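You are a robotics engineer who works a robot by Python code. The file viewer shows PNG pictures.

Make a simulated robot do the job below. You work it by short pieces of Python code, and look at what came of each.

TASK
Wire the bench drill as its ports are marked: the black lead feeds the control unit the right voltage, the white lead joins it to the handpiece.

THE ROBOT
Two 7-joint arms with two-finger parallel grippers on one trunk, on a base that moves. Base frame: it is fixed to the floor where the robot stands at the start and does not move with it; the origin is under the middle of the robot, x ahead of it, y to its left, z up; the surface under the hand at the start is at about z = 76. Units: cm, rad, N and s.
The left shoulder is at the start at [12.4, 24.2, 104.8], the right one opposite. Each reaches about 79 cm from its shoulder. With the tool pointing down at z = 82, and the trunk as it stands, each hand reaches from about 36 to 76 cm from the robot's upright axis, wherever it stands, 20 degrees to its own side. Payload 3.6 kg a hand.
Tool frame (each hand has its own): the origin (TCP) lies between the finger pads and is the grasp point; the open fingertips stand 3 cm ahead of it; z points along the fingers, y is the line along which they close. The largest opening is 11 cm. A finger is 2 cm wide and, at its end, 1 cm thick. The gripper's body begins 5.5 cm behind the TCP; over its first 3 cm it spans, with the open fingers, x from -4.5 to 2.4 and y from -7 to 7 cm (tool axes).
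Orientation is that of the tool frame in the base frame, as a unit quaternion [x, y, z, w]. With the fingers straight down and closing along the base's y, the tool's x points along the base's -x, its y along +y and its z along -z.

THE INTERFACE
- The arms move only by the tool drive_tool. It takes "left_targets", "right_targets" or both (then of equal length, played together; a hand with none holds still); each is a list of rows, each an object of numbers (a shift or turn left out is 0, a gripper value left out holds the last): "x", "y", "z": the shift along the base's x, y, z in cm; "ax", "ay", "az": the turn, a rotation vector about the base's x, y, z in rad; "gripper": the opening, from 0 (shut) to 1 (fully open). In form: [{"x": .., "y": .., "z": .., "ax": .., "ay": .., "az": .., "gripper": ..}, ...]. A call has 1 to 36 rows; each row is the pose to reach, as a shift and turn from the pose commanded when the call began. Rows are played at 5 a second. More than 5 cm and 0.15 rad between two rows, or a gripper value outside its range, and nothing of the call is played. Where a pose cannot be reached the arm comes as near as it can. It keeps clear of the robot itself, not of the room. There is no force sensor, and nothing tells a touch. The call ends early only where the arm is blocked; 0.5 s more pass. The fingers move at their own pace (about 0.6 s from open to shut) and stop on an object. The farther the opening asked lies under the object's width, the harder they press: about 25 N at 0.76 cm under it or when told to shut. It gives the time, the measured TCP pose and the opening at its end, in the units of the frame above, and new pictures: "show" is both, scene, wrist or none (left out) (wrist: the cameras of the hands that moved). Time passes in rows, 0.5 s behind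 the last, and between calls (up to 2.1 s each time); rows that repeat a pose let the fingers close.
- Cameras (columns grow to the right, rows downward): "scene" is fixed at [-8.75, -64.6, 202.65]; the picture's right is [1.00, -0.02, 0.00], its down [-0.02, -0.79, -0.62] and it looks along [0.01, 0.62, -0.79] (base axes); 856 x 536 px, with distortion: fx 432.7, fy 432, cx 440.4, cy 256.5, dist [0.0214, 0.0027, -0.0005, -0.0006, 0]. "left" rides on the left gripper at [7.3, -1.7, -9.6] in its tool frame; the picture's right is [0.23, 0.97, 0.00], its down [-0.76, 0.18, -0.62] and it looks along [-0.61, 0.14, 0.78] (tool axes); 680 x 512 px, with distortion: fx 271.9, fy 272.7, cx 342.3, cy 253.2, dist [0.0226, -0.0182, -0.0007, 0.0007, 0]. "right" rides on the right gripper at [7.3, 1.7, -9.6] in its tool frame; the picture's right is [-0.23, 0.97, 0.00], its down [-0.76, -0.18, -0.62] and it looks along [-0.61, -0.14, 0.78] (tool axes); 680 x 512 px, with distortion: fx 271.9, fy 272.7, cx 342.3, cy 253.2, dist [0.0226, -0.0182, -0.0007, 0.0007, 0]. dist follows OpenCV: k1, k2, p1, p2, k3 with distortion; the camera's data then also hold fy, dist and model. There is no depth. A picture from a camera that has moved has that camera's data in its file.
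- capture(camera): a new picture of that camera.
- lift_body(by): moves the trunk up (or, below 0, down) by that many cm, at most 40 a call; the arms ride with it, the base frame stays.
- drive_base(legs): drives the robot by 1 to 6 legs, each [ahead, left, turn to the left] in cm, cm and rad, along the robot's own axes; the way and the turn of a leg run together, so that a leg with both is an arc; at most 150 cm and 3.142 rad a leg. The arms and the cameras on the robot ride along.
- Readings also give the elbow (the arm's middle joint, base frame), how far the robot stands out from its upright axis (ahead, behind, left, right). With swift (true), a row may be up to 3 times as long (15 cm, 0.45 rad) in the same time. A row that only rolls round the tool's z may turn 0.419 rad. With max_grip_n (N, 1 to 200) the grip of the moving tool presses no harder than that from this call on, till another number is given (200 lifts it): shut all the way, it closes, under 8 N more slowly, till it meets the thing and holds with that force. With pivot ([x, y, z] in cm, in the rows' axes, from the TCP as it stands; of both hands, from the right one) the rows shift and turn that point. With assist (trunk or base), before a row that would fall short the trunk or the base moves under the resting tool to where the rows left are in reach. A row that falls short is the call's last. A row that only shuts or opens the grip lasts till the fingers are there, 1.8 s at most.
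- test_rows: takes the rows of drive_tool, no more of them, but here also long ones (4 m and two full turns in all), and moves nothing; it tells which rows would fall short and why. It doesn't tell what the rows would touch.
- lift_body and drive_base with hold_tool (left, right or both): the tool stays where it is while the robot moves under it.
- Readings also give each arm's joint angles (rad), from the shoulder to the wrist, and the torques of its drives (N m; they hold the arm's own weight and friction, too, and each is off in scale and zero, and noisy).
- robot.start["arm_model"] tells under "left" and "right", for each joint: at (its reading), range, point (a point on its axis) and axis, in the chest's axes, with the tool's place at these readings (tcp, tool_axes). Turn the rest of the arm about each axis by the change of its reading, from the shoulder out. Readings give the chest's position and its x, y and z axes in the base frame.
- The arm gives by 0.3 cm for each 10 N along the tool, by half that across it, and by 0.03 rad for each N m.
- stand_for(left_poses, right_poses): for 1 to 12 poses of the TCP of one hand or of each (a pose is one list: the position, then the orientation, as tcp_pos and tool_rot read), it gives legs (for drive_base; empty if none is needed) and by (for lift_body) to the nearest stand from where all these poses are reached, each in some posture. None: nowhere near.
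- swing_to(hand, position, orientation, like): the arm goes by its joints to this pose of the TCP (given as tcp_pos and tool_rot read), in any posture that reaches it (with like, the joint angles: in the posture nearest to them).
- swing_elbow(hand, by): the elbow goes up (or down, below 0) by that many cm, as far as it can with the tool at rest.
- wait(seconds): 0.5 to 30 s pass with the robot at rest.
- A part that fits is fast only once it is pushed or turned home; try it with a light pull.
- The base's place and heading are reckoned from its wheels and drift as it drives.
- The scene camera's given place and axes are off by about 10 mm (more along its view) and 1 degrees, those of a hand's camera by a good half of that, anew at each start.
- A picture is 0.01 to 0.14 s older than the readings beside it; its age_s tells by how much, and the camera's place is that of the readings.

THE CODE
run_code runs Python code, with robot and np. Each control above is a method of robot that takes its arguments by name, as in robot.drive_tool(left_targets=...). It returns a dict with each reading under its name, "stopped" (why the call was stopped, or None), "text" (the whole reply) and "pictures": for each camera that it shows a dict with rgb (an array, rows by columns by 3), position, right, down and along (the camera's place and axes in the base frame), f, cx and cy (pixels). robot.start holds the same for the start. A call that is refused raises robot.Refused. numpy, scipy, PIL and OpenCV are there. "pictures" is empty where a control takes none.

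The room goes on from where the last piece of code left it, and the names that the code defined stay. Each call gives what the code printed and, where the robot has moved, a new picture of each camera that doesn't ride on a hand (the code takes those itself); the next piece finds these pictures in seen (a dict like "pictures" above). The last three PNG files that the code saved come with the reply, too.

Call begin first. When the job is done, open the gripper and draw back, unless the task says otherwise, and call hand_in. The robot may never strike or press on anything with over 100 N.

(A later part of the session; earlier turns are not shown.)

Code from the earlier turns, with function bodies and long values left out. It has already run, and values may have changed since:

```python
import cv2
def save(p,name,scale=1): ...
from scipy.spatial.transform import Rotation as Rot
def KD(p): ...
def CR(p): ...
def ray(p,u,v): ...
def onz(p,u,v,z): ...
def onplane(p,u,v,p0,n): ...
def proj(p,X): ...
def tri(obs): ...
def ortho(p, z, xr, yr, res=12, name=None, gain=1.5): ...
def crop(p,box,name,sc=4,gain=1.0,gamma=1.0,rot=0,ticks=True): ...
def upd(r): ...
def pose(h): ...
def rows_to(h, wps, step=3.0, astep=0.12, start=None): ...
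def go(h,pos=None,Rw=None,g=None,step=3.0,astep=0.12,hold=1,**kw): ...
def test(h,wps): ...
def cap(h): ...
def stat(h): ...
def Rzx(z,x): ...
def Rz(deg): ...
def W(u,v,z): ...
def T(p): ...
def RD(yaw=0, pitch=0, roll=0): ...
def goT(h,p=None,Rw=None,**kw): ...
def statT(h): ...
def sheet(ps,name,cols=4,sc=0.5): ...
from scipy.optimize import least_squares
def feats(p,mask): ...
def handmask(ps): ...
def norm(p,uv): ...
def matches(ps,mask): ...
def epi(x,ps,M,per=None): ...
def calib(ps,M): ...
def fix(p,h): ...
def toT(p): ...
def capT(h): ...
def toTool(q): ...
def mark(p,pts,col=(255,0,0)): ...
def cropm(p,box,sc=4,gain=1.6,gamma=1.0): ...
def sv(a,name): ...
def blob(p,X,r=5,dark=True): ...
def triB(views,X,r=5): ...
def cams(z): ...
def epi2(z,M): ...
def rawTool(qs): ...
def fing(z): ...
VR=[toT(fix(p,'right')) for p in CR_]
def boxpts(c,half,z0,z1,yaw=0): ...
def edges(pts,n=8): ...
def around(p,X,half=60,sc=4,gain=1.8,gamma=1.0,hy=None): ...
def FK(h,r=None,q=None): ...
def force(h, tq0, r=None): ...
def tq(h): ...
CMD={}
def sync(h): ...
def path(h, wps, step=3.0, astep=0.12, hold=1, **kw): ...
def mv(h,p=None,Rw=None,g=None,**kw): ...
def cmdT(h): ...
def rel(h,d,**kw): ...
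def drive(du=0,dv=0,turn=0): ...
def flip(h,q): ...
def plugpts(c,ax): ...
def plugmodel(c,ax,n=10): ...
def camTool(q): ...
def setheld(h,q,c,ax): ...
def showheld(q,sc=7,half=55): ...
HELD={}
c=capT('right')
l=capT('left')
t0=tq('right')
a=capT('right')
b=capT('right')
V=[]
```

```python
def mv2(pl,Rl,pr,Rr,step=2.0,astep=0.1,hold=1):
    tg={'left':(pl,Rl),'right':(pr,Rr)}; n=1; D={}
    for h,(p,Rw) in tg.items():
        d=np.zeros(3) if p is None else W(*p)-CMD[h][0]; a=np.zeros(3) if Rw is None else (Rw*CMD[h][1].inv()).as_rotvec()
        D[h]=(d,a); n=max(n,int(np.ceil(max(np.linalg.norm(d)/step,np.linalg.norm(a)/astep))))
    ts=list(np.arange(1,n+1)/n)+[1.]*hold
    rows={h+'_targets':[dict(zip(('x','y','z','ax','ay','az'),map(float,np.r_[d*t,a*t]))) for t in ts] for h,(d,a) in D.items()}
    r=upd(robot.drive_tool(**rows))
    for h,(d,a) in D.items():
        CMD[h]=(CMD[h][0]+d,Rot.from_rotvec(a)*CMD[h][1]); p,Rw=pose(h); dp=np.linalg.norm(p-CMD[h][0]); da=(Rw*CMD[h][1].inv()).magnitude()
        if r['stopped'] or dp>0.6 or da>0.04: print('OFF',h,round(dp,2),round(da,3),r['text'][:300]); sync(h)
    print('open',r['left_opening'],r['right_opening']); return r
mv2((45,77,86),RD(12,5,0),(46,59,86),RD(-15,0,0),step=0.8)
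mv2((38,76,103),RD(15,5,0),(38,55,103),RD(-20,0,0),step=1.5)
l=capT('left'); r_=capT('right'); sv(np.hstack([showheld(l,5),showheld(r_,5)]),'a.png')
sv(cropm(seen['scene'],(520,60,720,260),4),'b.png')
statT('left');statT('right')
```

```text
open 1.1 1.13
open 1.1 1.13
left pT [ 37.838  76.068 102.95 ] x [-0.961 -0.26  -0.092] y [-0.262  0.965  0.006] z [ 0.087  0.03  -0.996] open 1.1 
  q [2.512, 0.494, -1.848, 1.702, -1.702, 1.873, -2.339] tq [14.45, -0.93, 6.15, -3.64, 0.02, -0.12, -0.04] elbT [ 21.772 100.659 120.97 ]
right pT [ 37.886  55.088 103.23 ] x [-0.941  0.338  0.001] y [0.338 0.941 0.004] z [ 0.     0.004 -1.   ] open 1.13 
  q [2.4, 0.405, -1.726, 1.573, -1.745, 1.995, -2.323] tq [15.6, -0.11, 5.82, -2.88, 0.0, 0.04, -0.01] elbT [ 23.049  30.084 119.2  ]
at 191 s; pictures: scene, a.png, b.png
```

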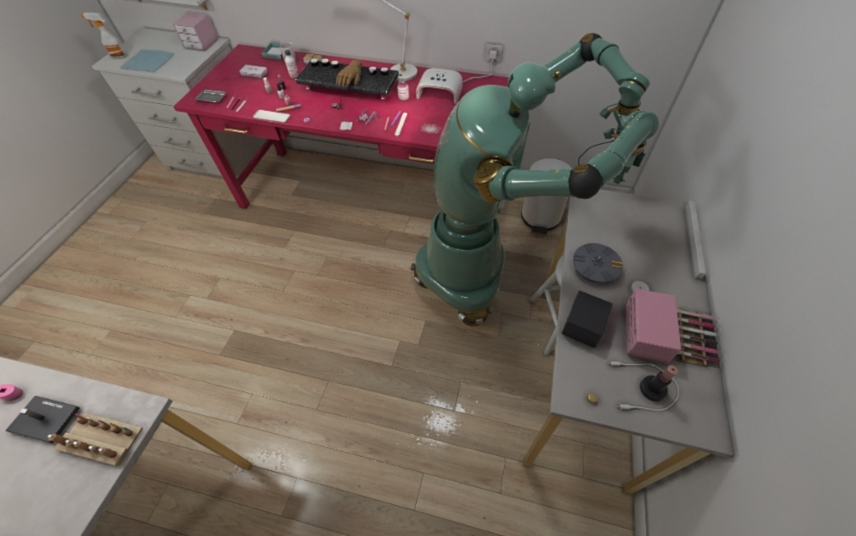

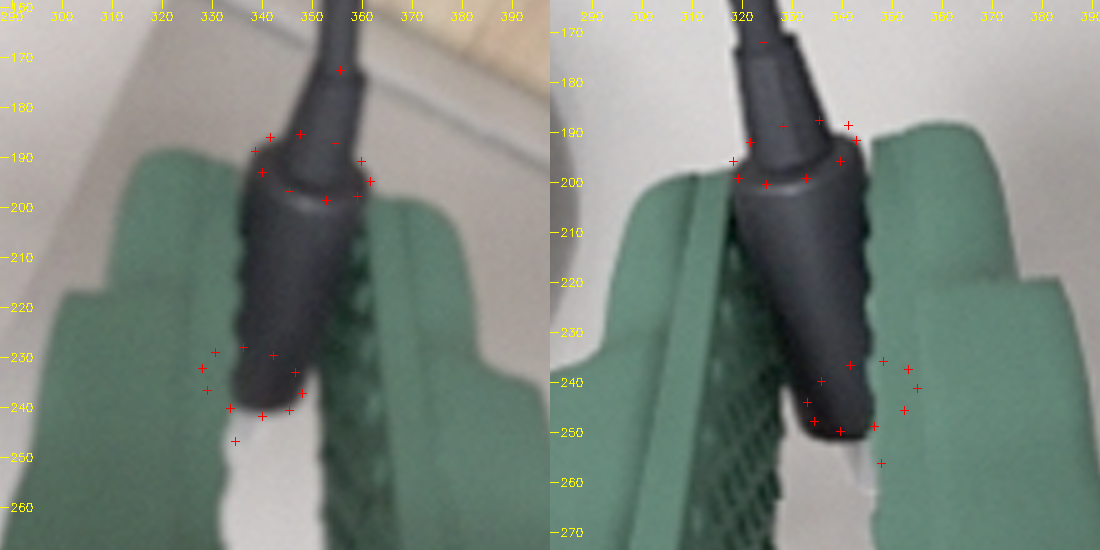

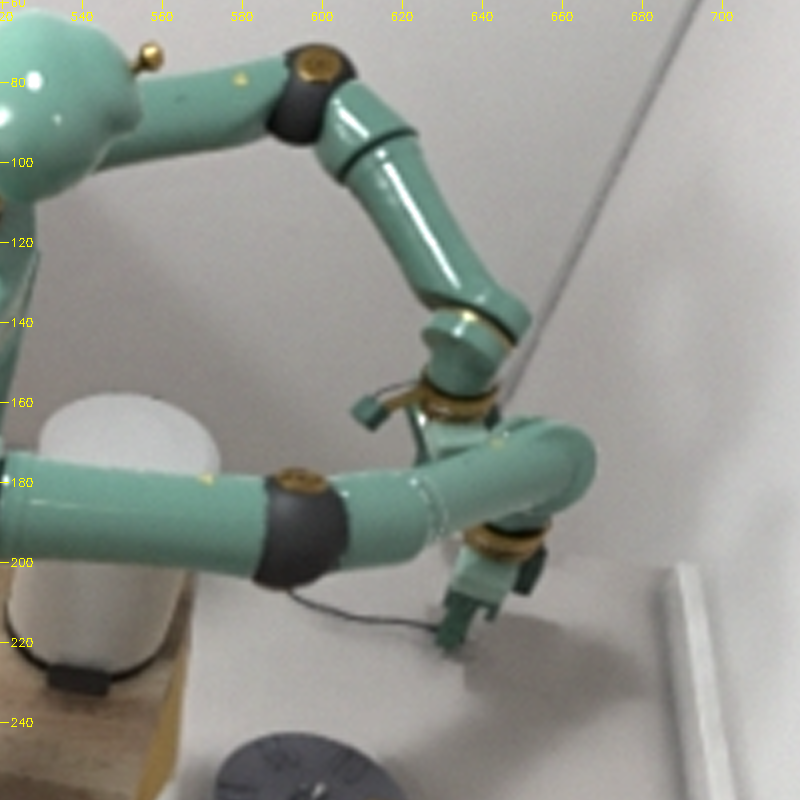

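```python
drive(0,-51)
l=capT('left'); r_=capT('right'); print(l['open'],r_['open'])
sv(np.hstack([showheld(l,5),showheld(r_,5)]),'a.png')
sv(np.vstack([cropm(x,(0,0,680,380),1.6,1.7) for x in (l,r_)]),'b.png')
statT('left');statT('right')
```

```text
base [-15.762  13.727] -0.7147056022022973
1.1 1.13
left pT [ 36.79   25.063 103.09 ] x [-0.961 -0.26  -0.092] y [-0.262  0.965  0.006] z [ 0.087  0.03  -0.996] open 1.1 
  q [2.512, 0.494, -1.848, 1.702, -1.702, 1.873, -2.339] tq [14.82, -0.73, 5.88, -3.46, -0.03, -0.09, 0.02] elbT [ 20.711  49.889 120.82 ]
right pT [ 36.866   4.246 103.08 ] x [-0.941  0.338  0.001] y [0.338 0.941 0.004] z [ 0.     0.004 -1.   ] open 1.13 
  q [2.4, 0.405, -1.726, 1.573, -1.747, 1.995, -2.321] tq [15.04, 0.58, 5.99, -2.44, 0.04, -0.03, 0.03] elbT [ 22.586 -20.562 119.22 ]
at 195 s; pictures: scene, a.png, b.png
```

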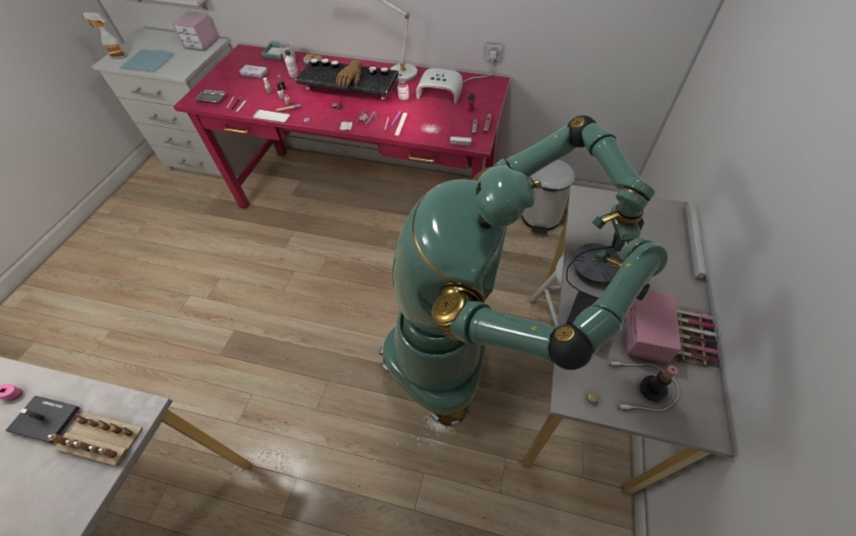

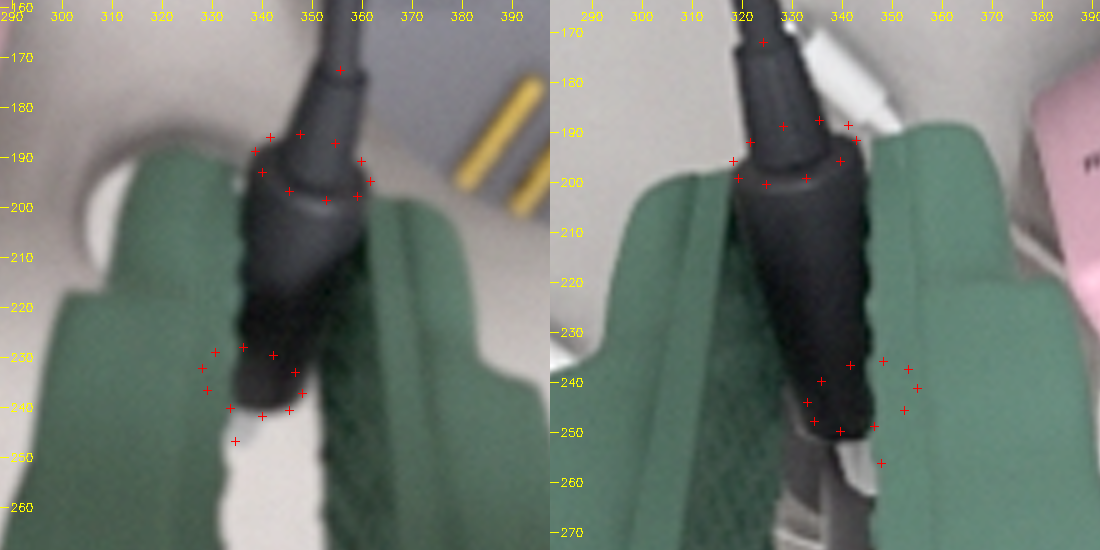

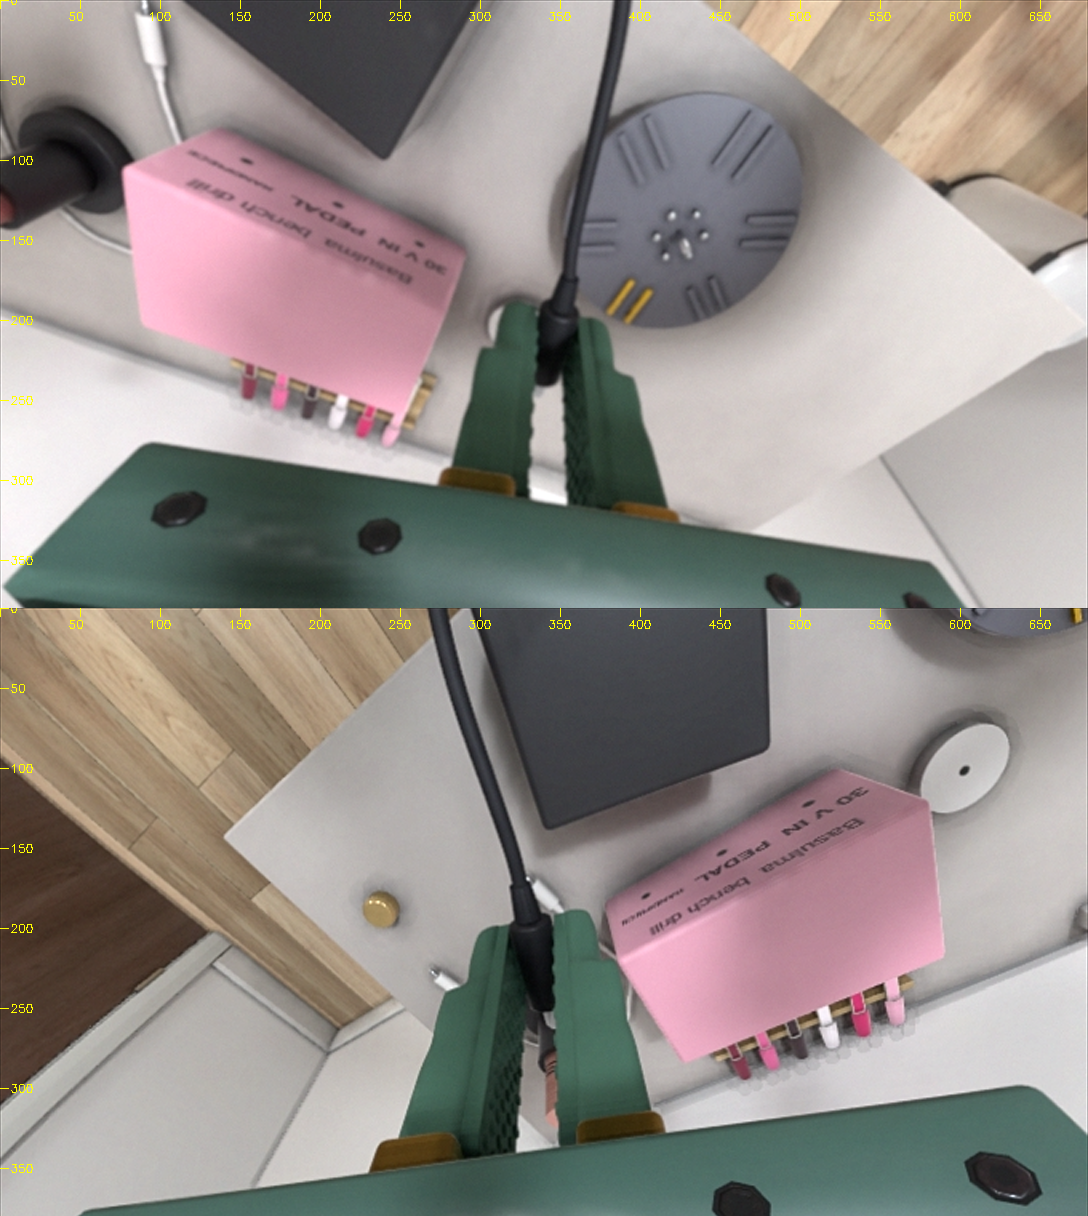

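```python
print(test('left',[(W(38,21.5,101),RD(0,5,-30))])); print(test('right',[(W(38,6.5,101),RD(0,0,30))]))
mv2((38,21.5,101),RD(0,5,-30),(38,6.5,101),RD(0,0,30),step=1.0,astep=0.07,hold=2)
l=capT('left'); r_=capT('right')
def heldW(q):
    c,ax=HELD[q['h']]; return q['tcp']+q['R'].apply(c),q['R'].apply(ax)
def crossview(viewer,holder,half=50,sc=7):
    c,ax=heldW(holder); w=holder['open']/2
    fp=[holder['tcp']+holder['R'].apply([x,y,3]) for x in (-.94,.94) for y in (-w,w)]
    return around(mark(mark(viewer,plugmodel(c,ax)),fp,(0,255,255)),c,half,sc,1.7,0.75)
sv(np.hstack([crossview(r_,l),crossview(l,r_)]),'a.png'); statT('left');statT('right')
```

```text
every row is in reach
every row is in reach
open 1.1 1.13
left pT [ 38.008  21.458 100.97 ] x [-0.996 -0.04  -0.079] y [ 0.005  0.865 -0.502] z [ 0.088 -0.5   -0.861] open 1.1 
  q [2.196, 0.703, -1.58, 1.798, -1.541, 1.419, -2.423] tq [14.84, -1.27, 7.25, -2.04, 0.27, -0.42, 0.01] elbT [ 21.408  55.458 112.34 ]
right pT [ 37.908   6.663 101.04 ] x [-1.     0.004 -0.001] y [0.003 0.864 0.503] z [ 0.003  0.503 -0.864] open 1.13 
  q [2.091, 0.616, -1.45, 1.695, -1.588, 1.569, -2.506] tq [16.16, -0.87, 6.7, -1.19, 0.23, -0.24, 0.04] elbT [ 22.404 -26.901 110.45 ]
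at 198 s; pictures: scene, a.png
```

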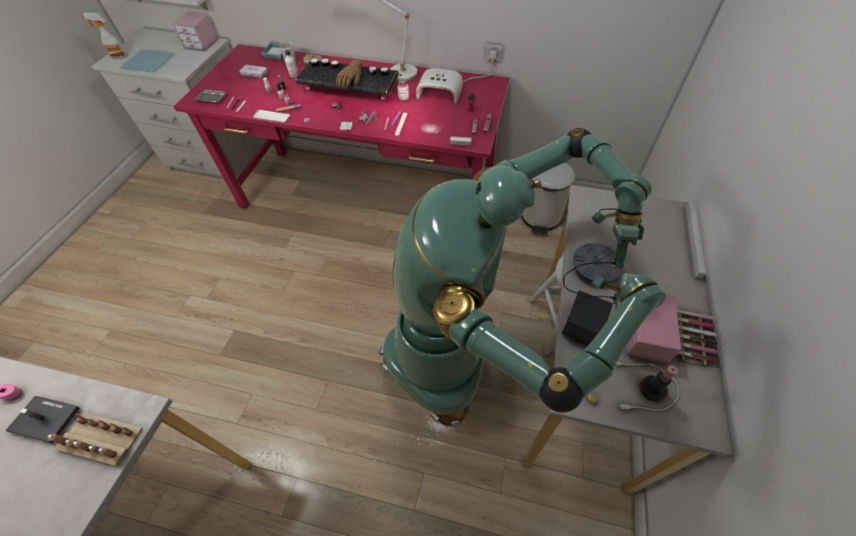

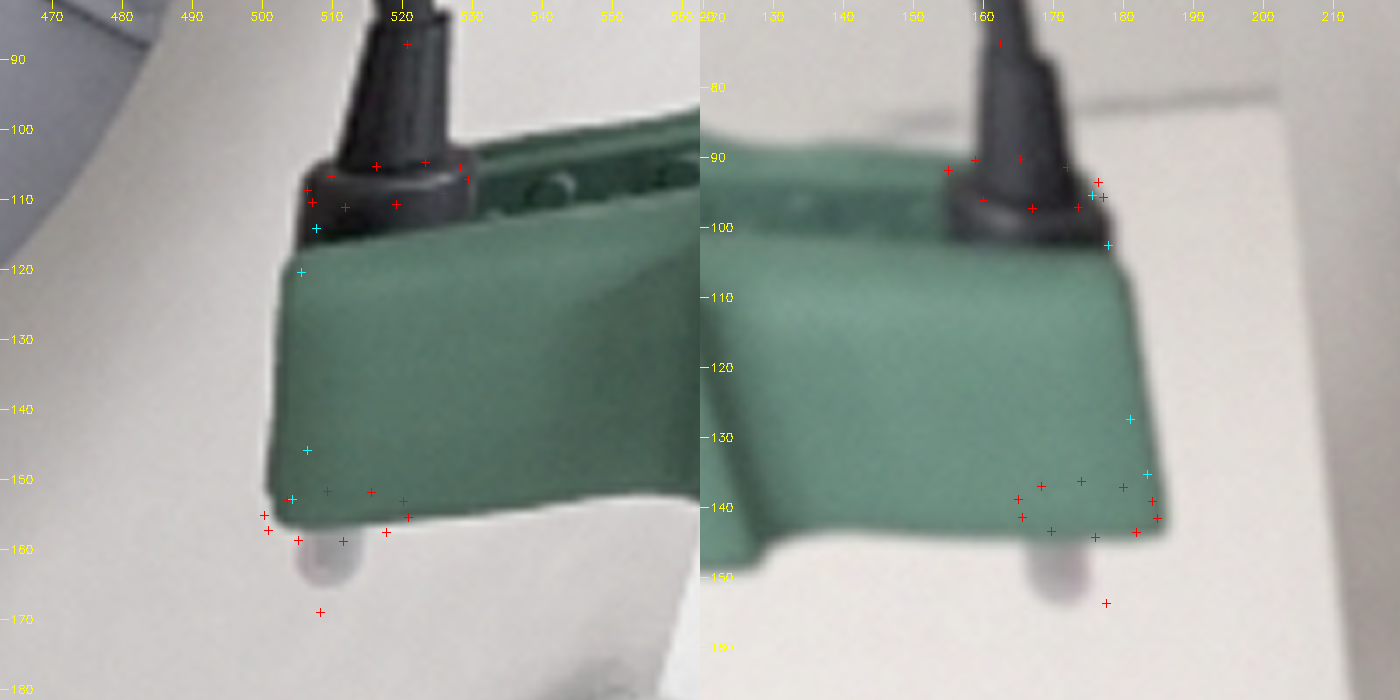

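```python
def plane_img(p,o,e1,e2,r1,r2,res=100,gain=1.7,gamma=0.75,grid=0.5):
    a=np.arange(r1[0],r1[1],1/res); b=np.arange(r2[0],r2[1],1/res)
    A,B=np.meshgrid(a,b); X=np.array(o)+A[...,None]*np.array(e1)+B[...,None]*np.array(e2)
    uv=proj(p,X.reshape(-1,3)).astype(np.float32)
    im=cv2.remap(p['rgb'],uv[:,0].reshape(A.shape),uv[:,1].reshape(A.shape),cv2.INTER_CUBIC)
    im=(255*np.clip(im*float(gain)/255,0,1)**gamma).astype(np.uint8)
    for x in np.arange(np.ceil(r1[0]/grid)*grid,r1[1],grid):
        c=int((x-r1[0])*res); cv2.putText(im,'%g'%x,(c-8,12),0,0.35,(255,255,0),1)
        for y in np.arange(np.ceil(r2[0]/grid)*grid,r2[1],grid):
            d=int((y-r2[0])*res); cv2.circle(im,(c,d),1,(255,0,0),-1)
    for y in np.arange(np.ceil(r2[0]/grid)*grid,r2[1],grid): cv2.putText(im,'%g'%y,(2,int((y-r2[0])*res)+4),0,0.35,(255,255,0),1)
    return im
def side(viewer,holder,r1=(-3.2,3.2),r2=(1,4),y=0):
    M=holder['R'].as_matrix(); return plane_img(viewer,holder['tcp']+y*M[:,1],M[:,0],M[:,2],r1,r2,110)
P1=(l,r_)
mv2((36,21.5,101),RD(0,5,-30),(41,6.5,101),RD(0,0,30),step=1.0,hold=2); P2=(capT('left'),capT('right'))
mv2((41,21.5,101),RD(0,5,-30),(36,6.5,101),RD(0,0,30),step=1.0,hold=2); P3=(capT('left'),capT('right'))
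sv(np.vstack([np.hstack([side(b,a),side(a,b)]) for a,b in (P1,P2,P3)]),'a.png')
```

```text
open 1.1 1.13
open 1.1 1.13
at 200 s; pictures: scene, a.png
```

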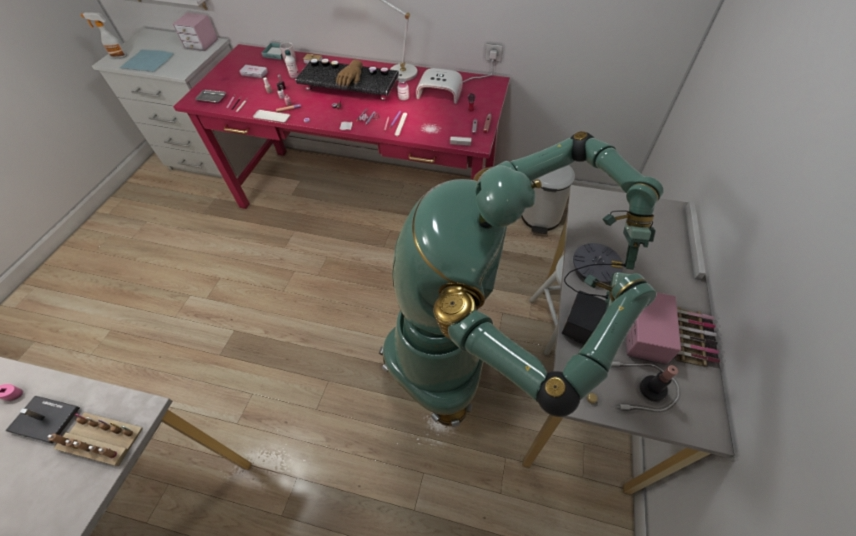

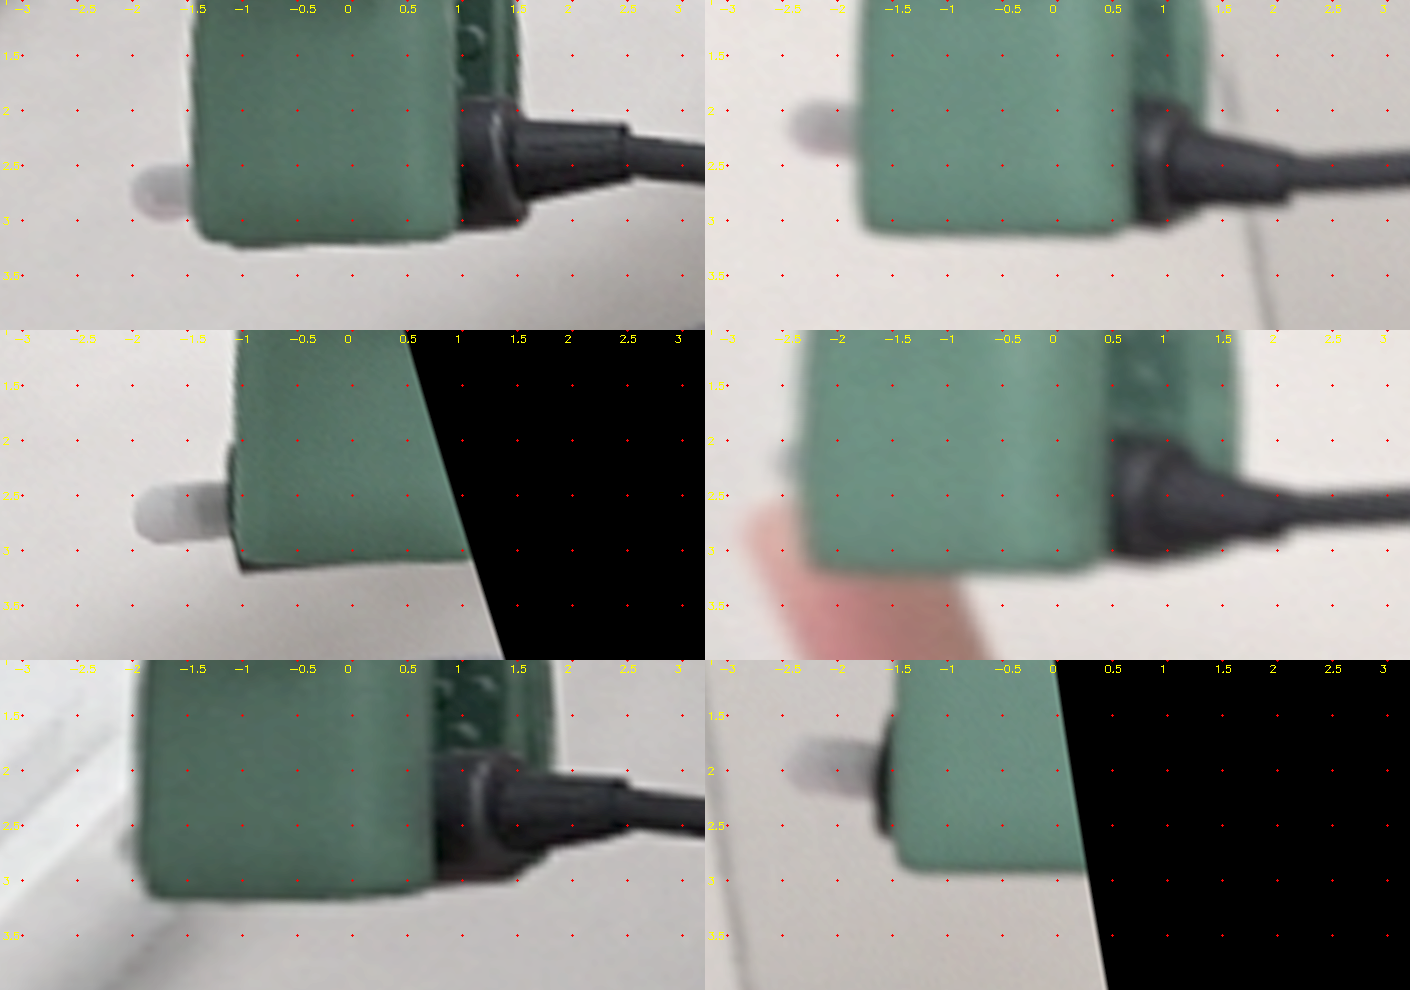

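```python
def sethand(h,tip,pitch):
    ax=np.array([-np.cos(np.radians(pitch)),0,np.sin(np.radians(pitch))]); HELD[h]=(np.array([tip[0],0,tip[1]])-2.25*ax,ax)
sethand('left',(-2.12,2.64),4.3); sethand('right',(-2.47,2.04),-6.5)
for q in P3:
    c,ax=HELD[q['h']]; print(proj(camTool(q),[c+1.98*ax,c+2.25*ax]))
mv2((42,24,100),RD(0,4.3,0),(32,6,100),RD(-13.5,-2,0),step=1.0,astep=0.07)
mv2((44,23,95),RD(0,4.3,0),(25,11,95),RD(-13.5,-5,0),step=1.0,astep=0.07,hold=2)
l=capT('left'); r_=capT('right'); A1=(l,r_)
sv(np.vstack([cropm(x,(0,0,680,380),1.6,1.7) for x in (l,r_)]),'b.png')
sv(np.hstack([showheld(l,5),showheld(r_,5)]),'a.png')
statT('left');statT('right')
```

```text
[[335.989 243.19 ]
 [334.975 246.788]]
[[346.999 258.482]
 [348.142 262.866]]
open 1.1 1.13
open 1.1 1.13
left pT [44.068 22.993 94.89 ] x [-0.997  0.    -0.073] y [ 0.001  1.    -0.002] z [ 0.073 -0.002 -0.997] open 1.1 
  q [2.283, 0.37, -1.881, 1.45, -1.759, 1.719, -2.649] tq [17.78, 0.58, 6.53, -2.33, 0.03, -0.14, -0.01] elbT [ 25.202  45.894 115.3  ]
right pT [25.072 11.187 95.04 ] x [-0.968  0.232  0.092] y [0.233 0.972 0.003] z [-0.088  0.024 -0.996] open 1.13 
  q [2.204, 0.323, -1.597, 1.96, -1.728, 1.812, -1.866] tq [13.27, 1.11, 6.2, -1.94, 0.21, -0.01, -0.03] elbT [ 24.956 -18.442 114.31 ]
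at 205 s; pictures: scene, b.png, a.png
```

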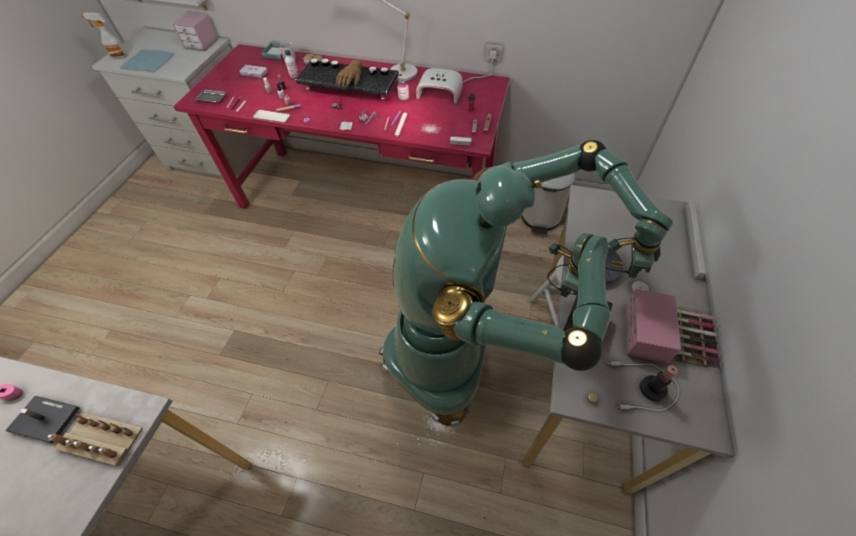

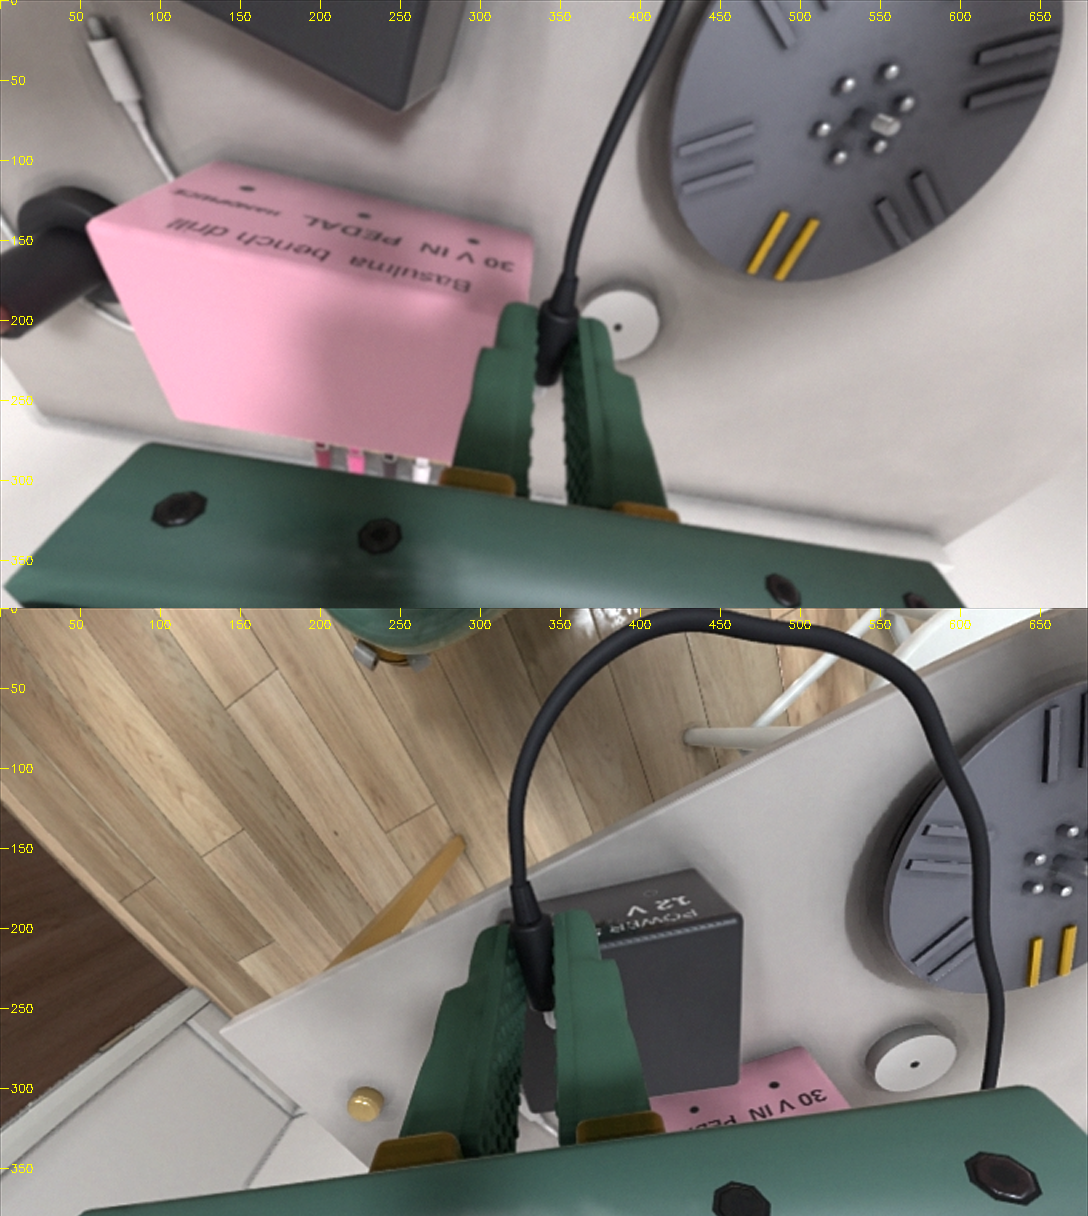

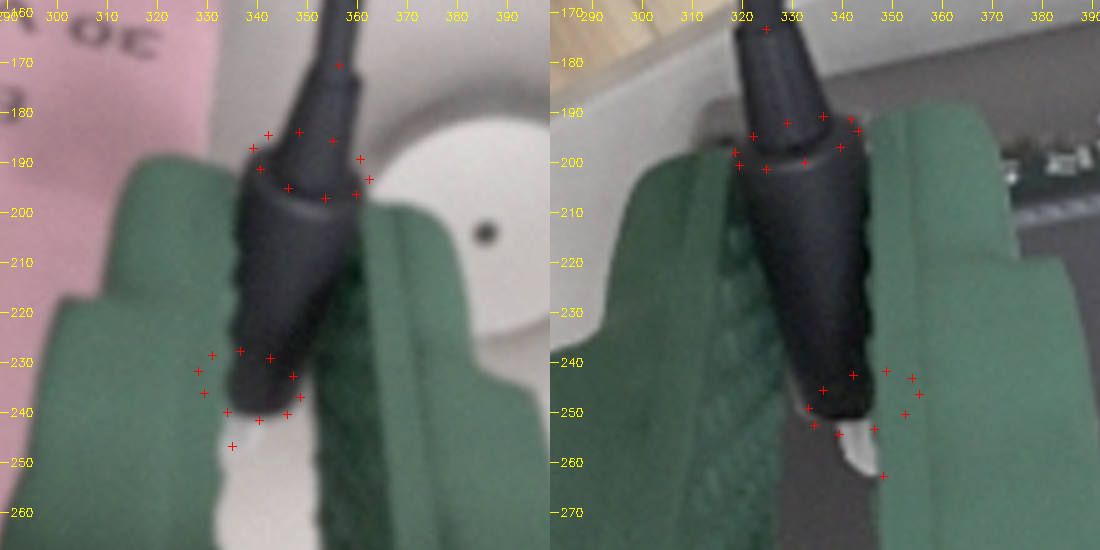

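```python
mv2((43.5,22,88),None,(23.5,13,88),None,step=1.0,hold=2); A2=(capT('left'),capT('right'))
mv2((43.5,22.5,83),None,(23.5,13.5,83),None,step=1.0,hold=2); A3=(capT('left'),capT('right'))
sv(np.vstack([cropm(x,(0,0,680,380),1.6,1.7) for x in A3]),'b.png')
vs=[A1[0],A2[0],A3[0]]
X0=onplane(A1[0],296,151,(48.2,0,0),(1,0,0)); print(X0)
for dv in (0,-6,-12): print(triB(vs,X0+[0,dv,0],8))
sv(np.hstack([around(x,(29,11,79.3),70,4,2.5,0.7) for x in (A1[1],A2[1],A3[1])]),'a.png')
```

```text
open 1.1 1.13
open 1.1 1.13
[48.2   19.004 77.186]
(array([48.864, 18.892, 75.992]), [0.19, 0.47, 0.32])
(array([49.338, 11.927, 75.222]), [0.36, 0.51, 0.5])
(array([47.406,  7.595, 77.356]), [0.01, 0.04, 0.03])
at 209 s; pictures: scene, b.png, a.png
```

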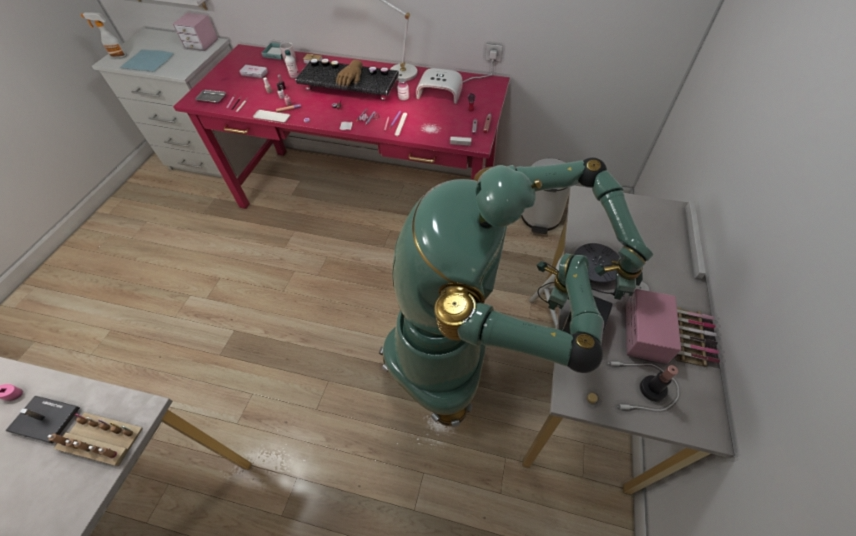

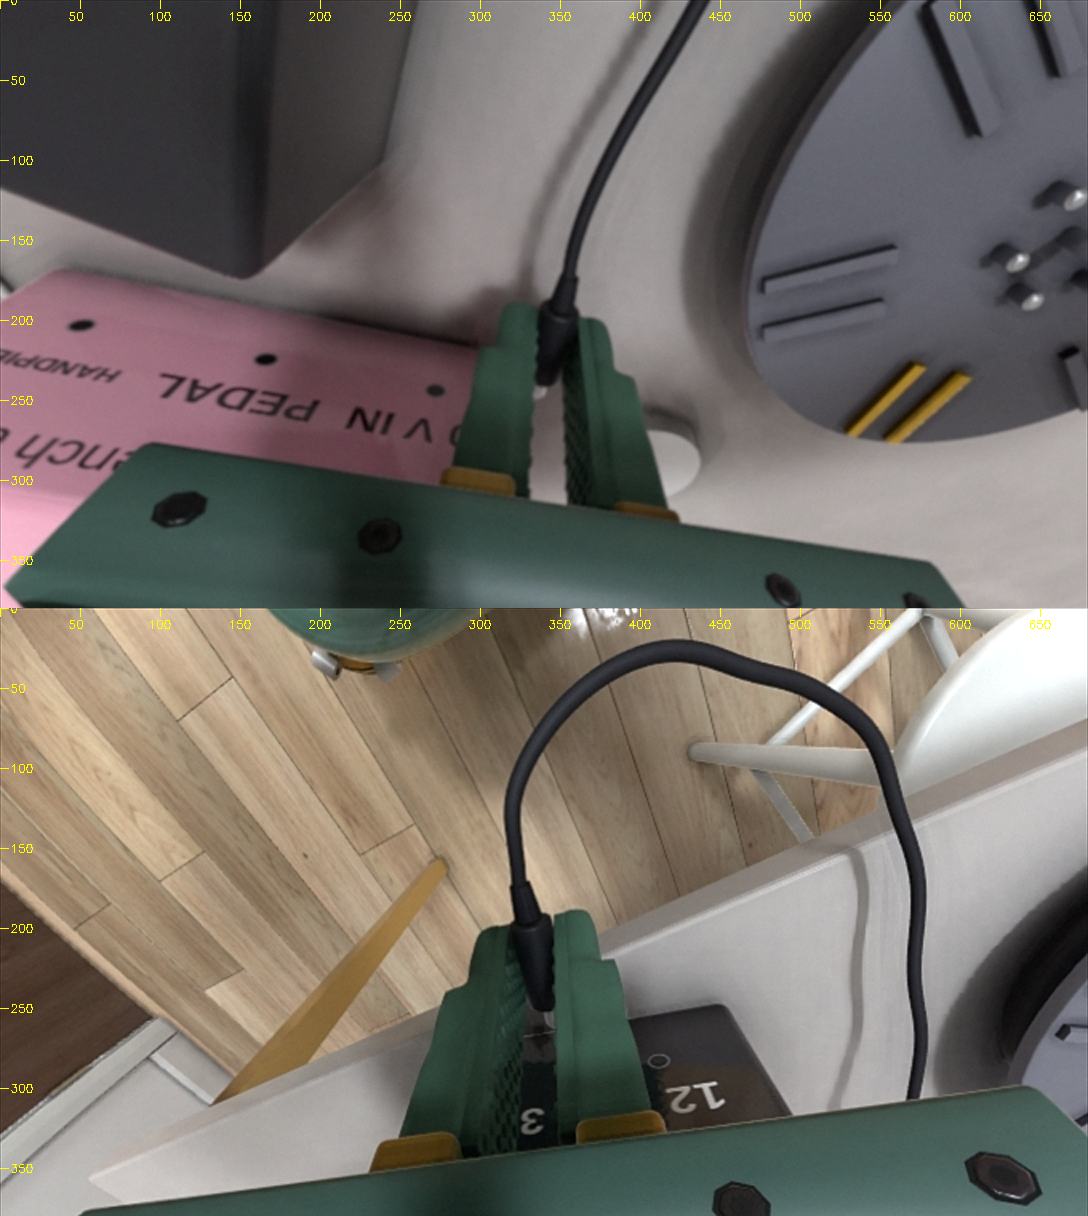

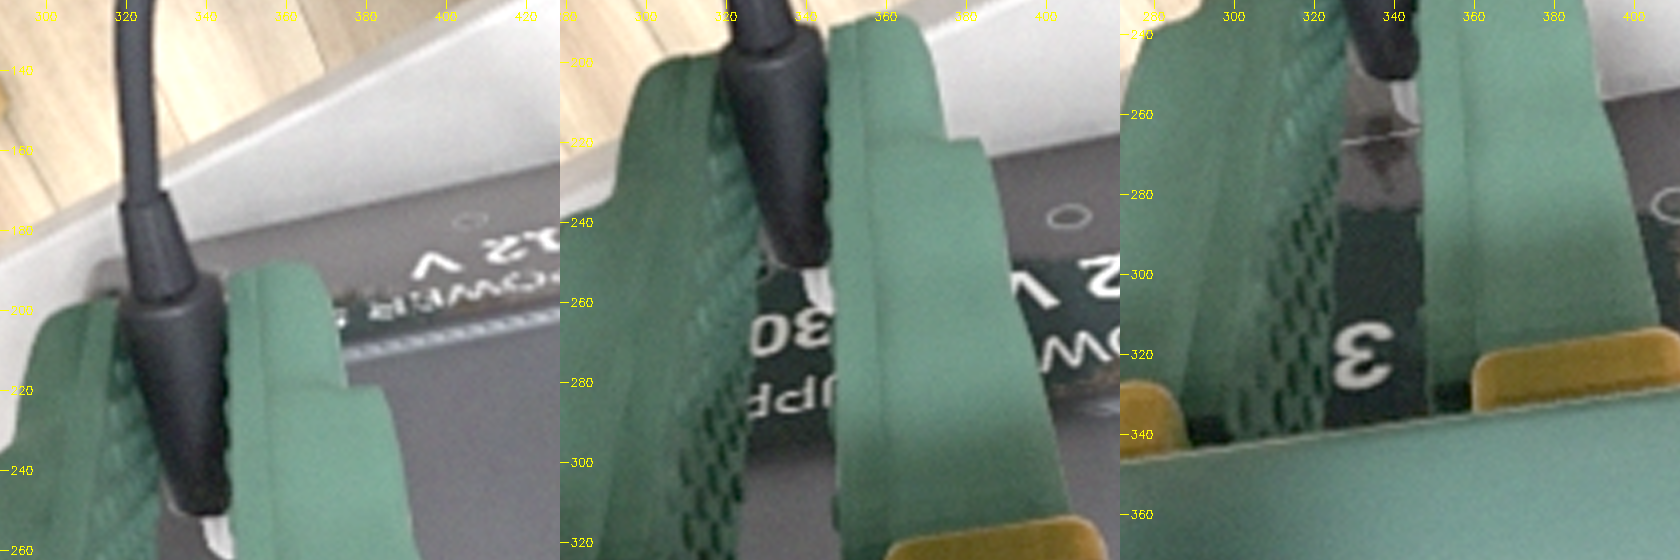

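```python
def blobat(p,u,v,r=7):
    g=cv2.GaussianBlur(p['rgb'].astype(np.float32).mean(2),(0,0),0.7); u0,v0=int(round(u)),int(round(v))
    a=g[v0-r:v0+r+1,u0-r:u0+r+1]; a=np.percentile(a,70)-a
    i,j=np.unravel_index(a.argmax(),a.shape); m=a>0.5*a.max(); n,lab=cv2.connectedComponents(m.astype(np.uint8)); m=cv2.dilate((lab==lab[i,j]).astype(np.uint8),np.ones((3,3),np.uint8))
    w=np.clip(a/a.max()-0.25,0,0.5)*m
    yy,xx=np.mgrid[v0-r:v0+r+1,u0-r:u0+r+1]; return (xx*w).sum()/w.sum(),(yy*w).sum()/w.sum()
G={}
for n,a,b,c in (('IN',(296,151),(272,244),(484,298)),('PED',(227,135),(166,224),(434,313)),('HP',(155,118),(51,203),None)):
    obs=[(A1[0],*blobat(A1[0],*a)),(A3[0],*blobat(A3[0],*b,9))]
    X,e=tri(obs); obs.append((A2[0],*blobat(A2[0],*proj(A2[0],X)[0],8))); X,e=tri(obs); print(n,X,e)
    if c: obs.append((A1[1],*blobat(A1[1],*c,6))); X,e=tri(obs); print('  with right',X,e)
    G[n]=X
print('12V',tri([(A1[1],405.5,177),(A2[1],405.3,238.7),(A3[1],411.5,282.5)]))
print(A3[0]['tcp'],heldW(A3[0]),heldW(A3[1]))
```

```text
IN [46.931 19.177 79.862] [0.06, 0.05, 0.04]
  with right [47.261 19.074 79.349] [0.12, 0.13, 0.06, 0.13]
PED [46.971 13.3   79.832] [0.02, 0.02, 0.04]
  with right [47.31  13.021 79.303] [0.12, 0.13, 0.05, 0.11]
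HP [47.033  7.357 79.758] [0.01, 0.05, 0.05]
12V (array([29.482, 15.42 , 79.117]), [0.02, 0.05, 0.04])
[43.263 22.604 82.93 ] (array([43.32 , 22.598, 80.456]), array([ 1.   , -0.001, -0.002])) (array([23.608, 13.684, 80.634]), array([ 0.973, -0.231,  0.028]))
at 209 s; pictures: none, as the robot has not moved
```

```python
def tipW(h):
    c,ax=HELD[h]; p,Rw=pose(h); return T(p+Rw.apply(c+2.25*ax)),T(Rw.apply(ax))
def tipto(h,X,**kw):
    t,ax=tipW(h); r=rel(h,np.array(X)-t,**kw); print('tip',*tipW(h)); return r
def portview(q,X,sc=10,half=36,extra=[]):
    c,ax=heldW(q); m=mark(q,[X],(0,255,0)); m=mark(m,[c+2.25*ax,c+1.98*ax],(255,0,0))
    t=c+2.25*ax; m=mark(m,[t+ax*np.dot(np.array(X)-t,ax)],(0,200,255))
    return around(m,X,half,sc,1.8,0.75)
IN=np.array([47.27,19.1,79.35])
mv2((43.6,19.6,82.0),None,(23.8,13,82.5),None,step=0.6,hold=1)
tipto('left',IN+[-0.9,0.6,0],step=0.4,hold=2); a=capT('left')
tipto('left',IN+[-0.7,0,0],step=0.3,hold=2); b=capT('left')
sv(np.hstack([portview(a,IN),portview(b,IN)]),'a.png')
sv(np.vstack([cropm(x,(0,0,680,380),1.6,1.7) for x in (b,capT('right'))]),'b.png')
```

```text
open 1.1 1.13
tip [46.442 19.715 79.372] [ 1.    -0.001 -0.002]
tip [46.685 19.025 79.462] [ 1.    -0.001 -0.002]
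at 213 s; pictures: scene, a.png, b.png
```

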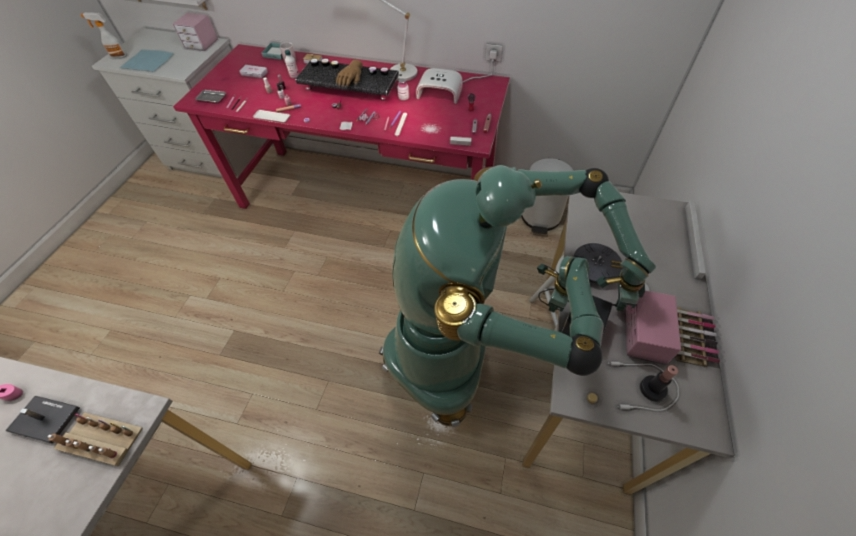

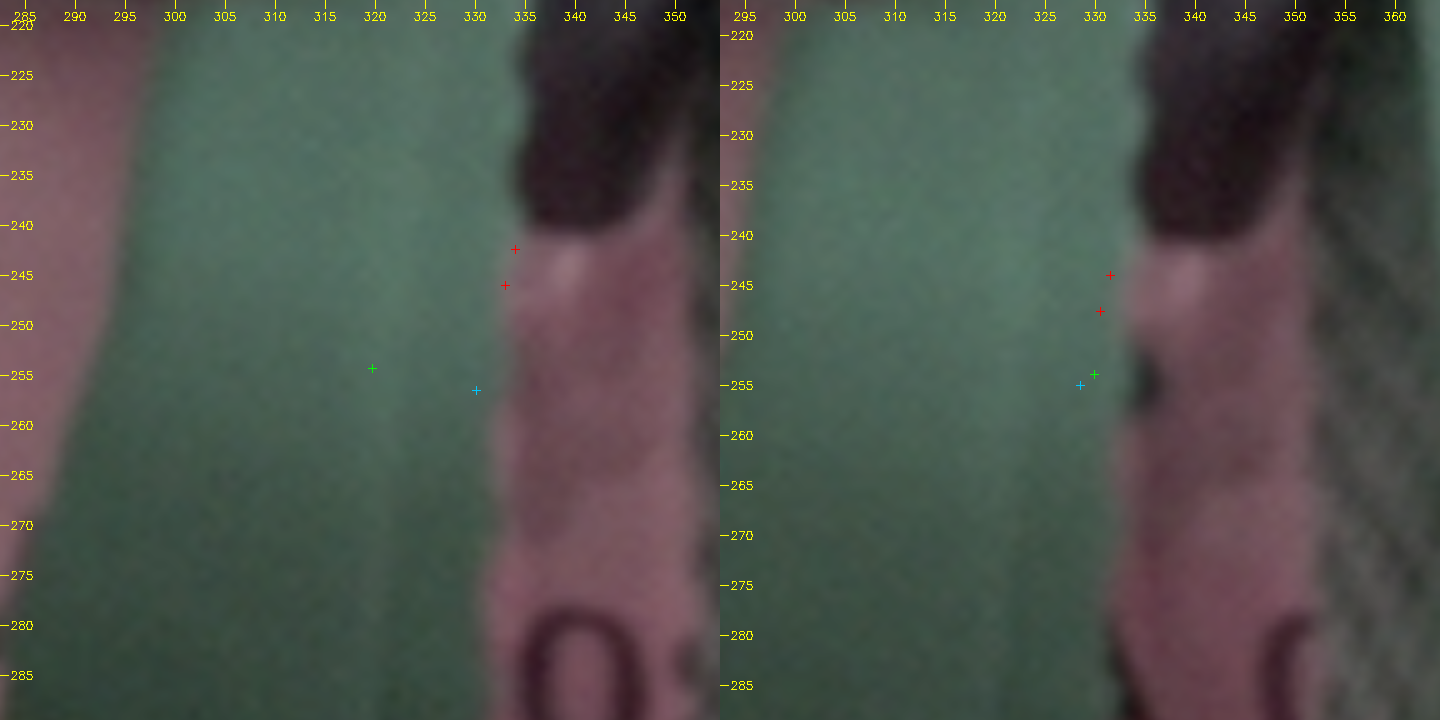

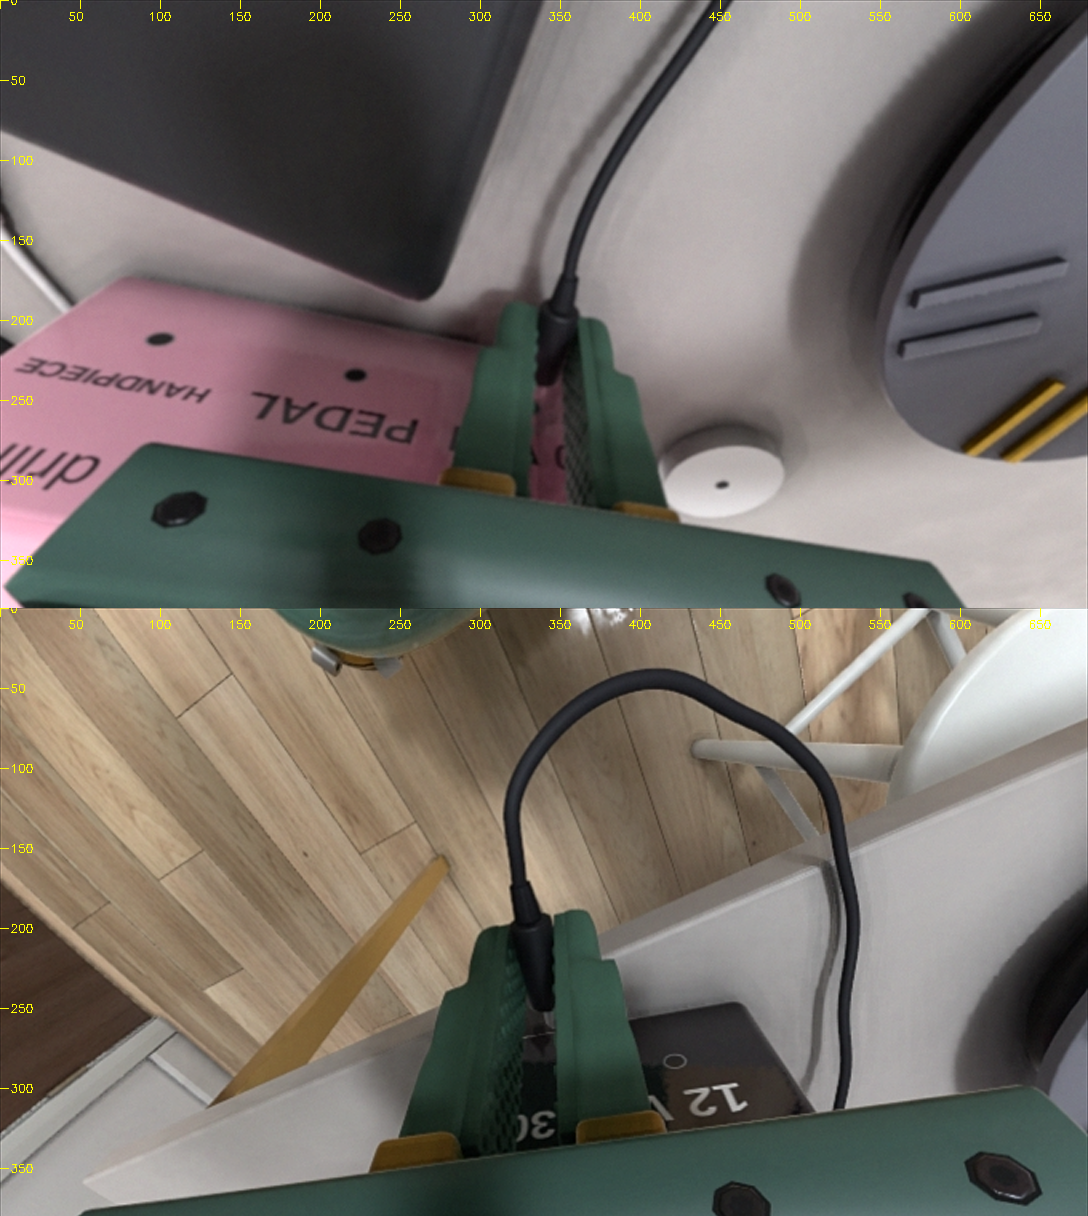

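```python
def err_tool(q,uv,gap):
    # offset (side = tool y, up) of the hole from the pin's axis, if the face lies 'gap' beyond the tip
    t=camTool(q); c,ax=HELD[q['h']]; tip=c+2.25*ax; X=onplane(t,uv[0],uv[1],tip+gap*ax,ax); up=np.cross(ax,[0,1,0])
    if up[2]>0: up=-up
    return round(float(X[1]-tip[1]),3),round(float((X-tip)@up),3)
def row3(q,obs,sp=6.02):
    # obs: {index along +y: pixel}; returns hole 0 in (ahead, side, up) from the tip
    t=camTool(q); c,ax=HELD[q['h']]; tip=c+2.25*ax; up=np.cross(ax,[0,1,0]); up*=-np.sign(up[2])
    def f(z):
        d=np.array([0,1,0])+z[3]*ax+z[4]*up
        return np.r_[np.concatenate([proj(t,tip+z[0]*ax+[0,z[1],0]+z[2]*up+k*sp*d)[0]-np.array(uv) for k,uv in obs.items()])/0.3,z[3]/0.01,z[4]/0.003]
    r=least_squares(f,np.array([1.,0,0,0,0])); return r.x,r.fun
o3={0:blobat(A3[0],272,244,9),-1:blobat(A3[0],166,224,9),-2:blobat(A3[0],51,203,11)}; print(o3,row3(A3[0],o3))
ob={-1:blobat(b,222,234,10),-2:blobat(b,100,212,12)}; print(ob,row3(b,ob))
ob[0]=(330.8,254.3); print(row3(b,ob))
for g in (0.3,0.5,0.7): print(g,err_tool(b,(330.8,254.3),g))
# spacing from the earlier views
for i in (4,5,6):
    print([onplane(VR[i],*blob(VR[i],[45.25,v,79.35],4),(45.25,0,0),(1,0,0)) for v in (19.42,13.4,7.38)])
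```

```text
{0: (np.float64(271.7880375157495), np.float64(243.6660155483607)), -1: (np.float64(166.01353068032395), np.float64(224.22801421927474)), -2: (np.float64(50.60641093849362), np.float64(202.8979076362906))} (array([ 1.696, -3.627, -1.16 ,  0.001,  0.   ]), array([-0.016, -0.036,  0.04 ,  0.001, -0.025,  0.03 ,  0.134,  0.059]))
{-1: (np.float64(221.83850733627412), np.float64(234.03782275608862)), -2: (np.float64(99.69357621122047), np.float64(211.56848620291225))} (array([ 0.682, -0.11 , -0.1  ,  0.001,  0.   ]), array([ 0.005, -0.025, -0.004,  0.024,  0.07 ,  0.019]))
(array([ 0.69 , -0.105, -0.088,  0.002,  0.001]), array([ 0.146,  0.374, -0.078, -0.105, -0.07 , -0.278,  0.198,  0.186]))
0.3 (-0.159, 0.339)
0.5 (-0.13, 0.123)
0.7 (-0.102, -0.093)
[array([45.25 , 19.231, 79.351]), array([45.25 , 13.237, 79.35 ]), array([45.25 ,  7.296, 79.35 ])]
[array([45.25 , 19.344, 79.352]), array([45.25 , 13.068, 80.201]), array([45.25 ,  7.316, 79.252])]
[array([45.25 , 19.672, 78.785]), array([45.25 , 13.371, 79.283]), array([45.25 ,  7.399, 79.258])]
at 213 s; pictures: none, as the robot has not moved
```

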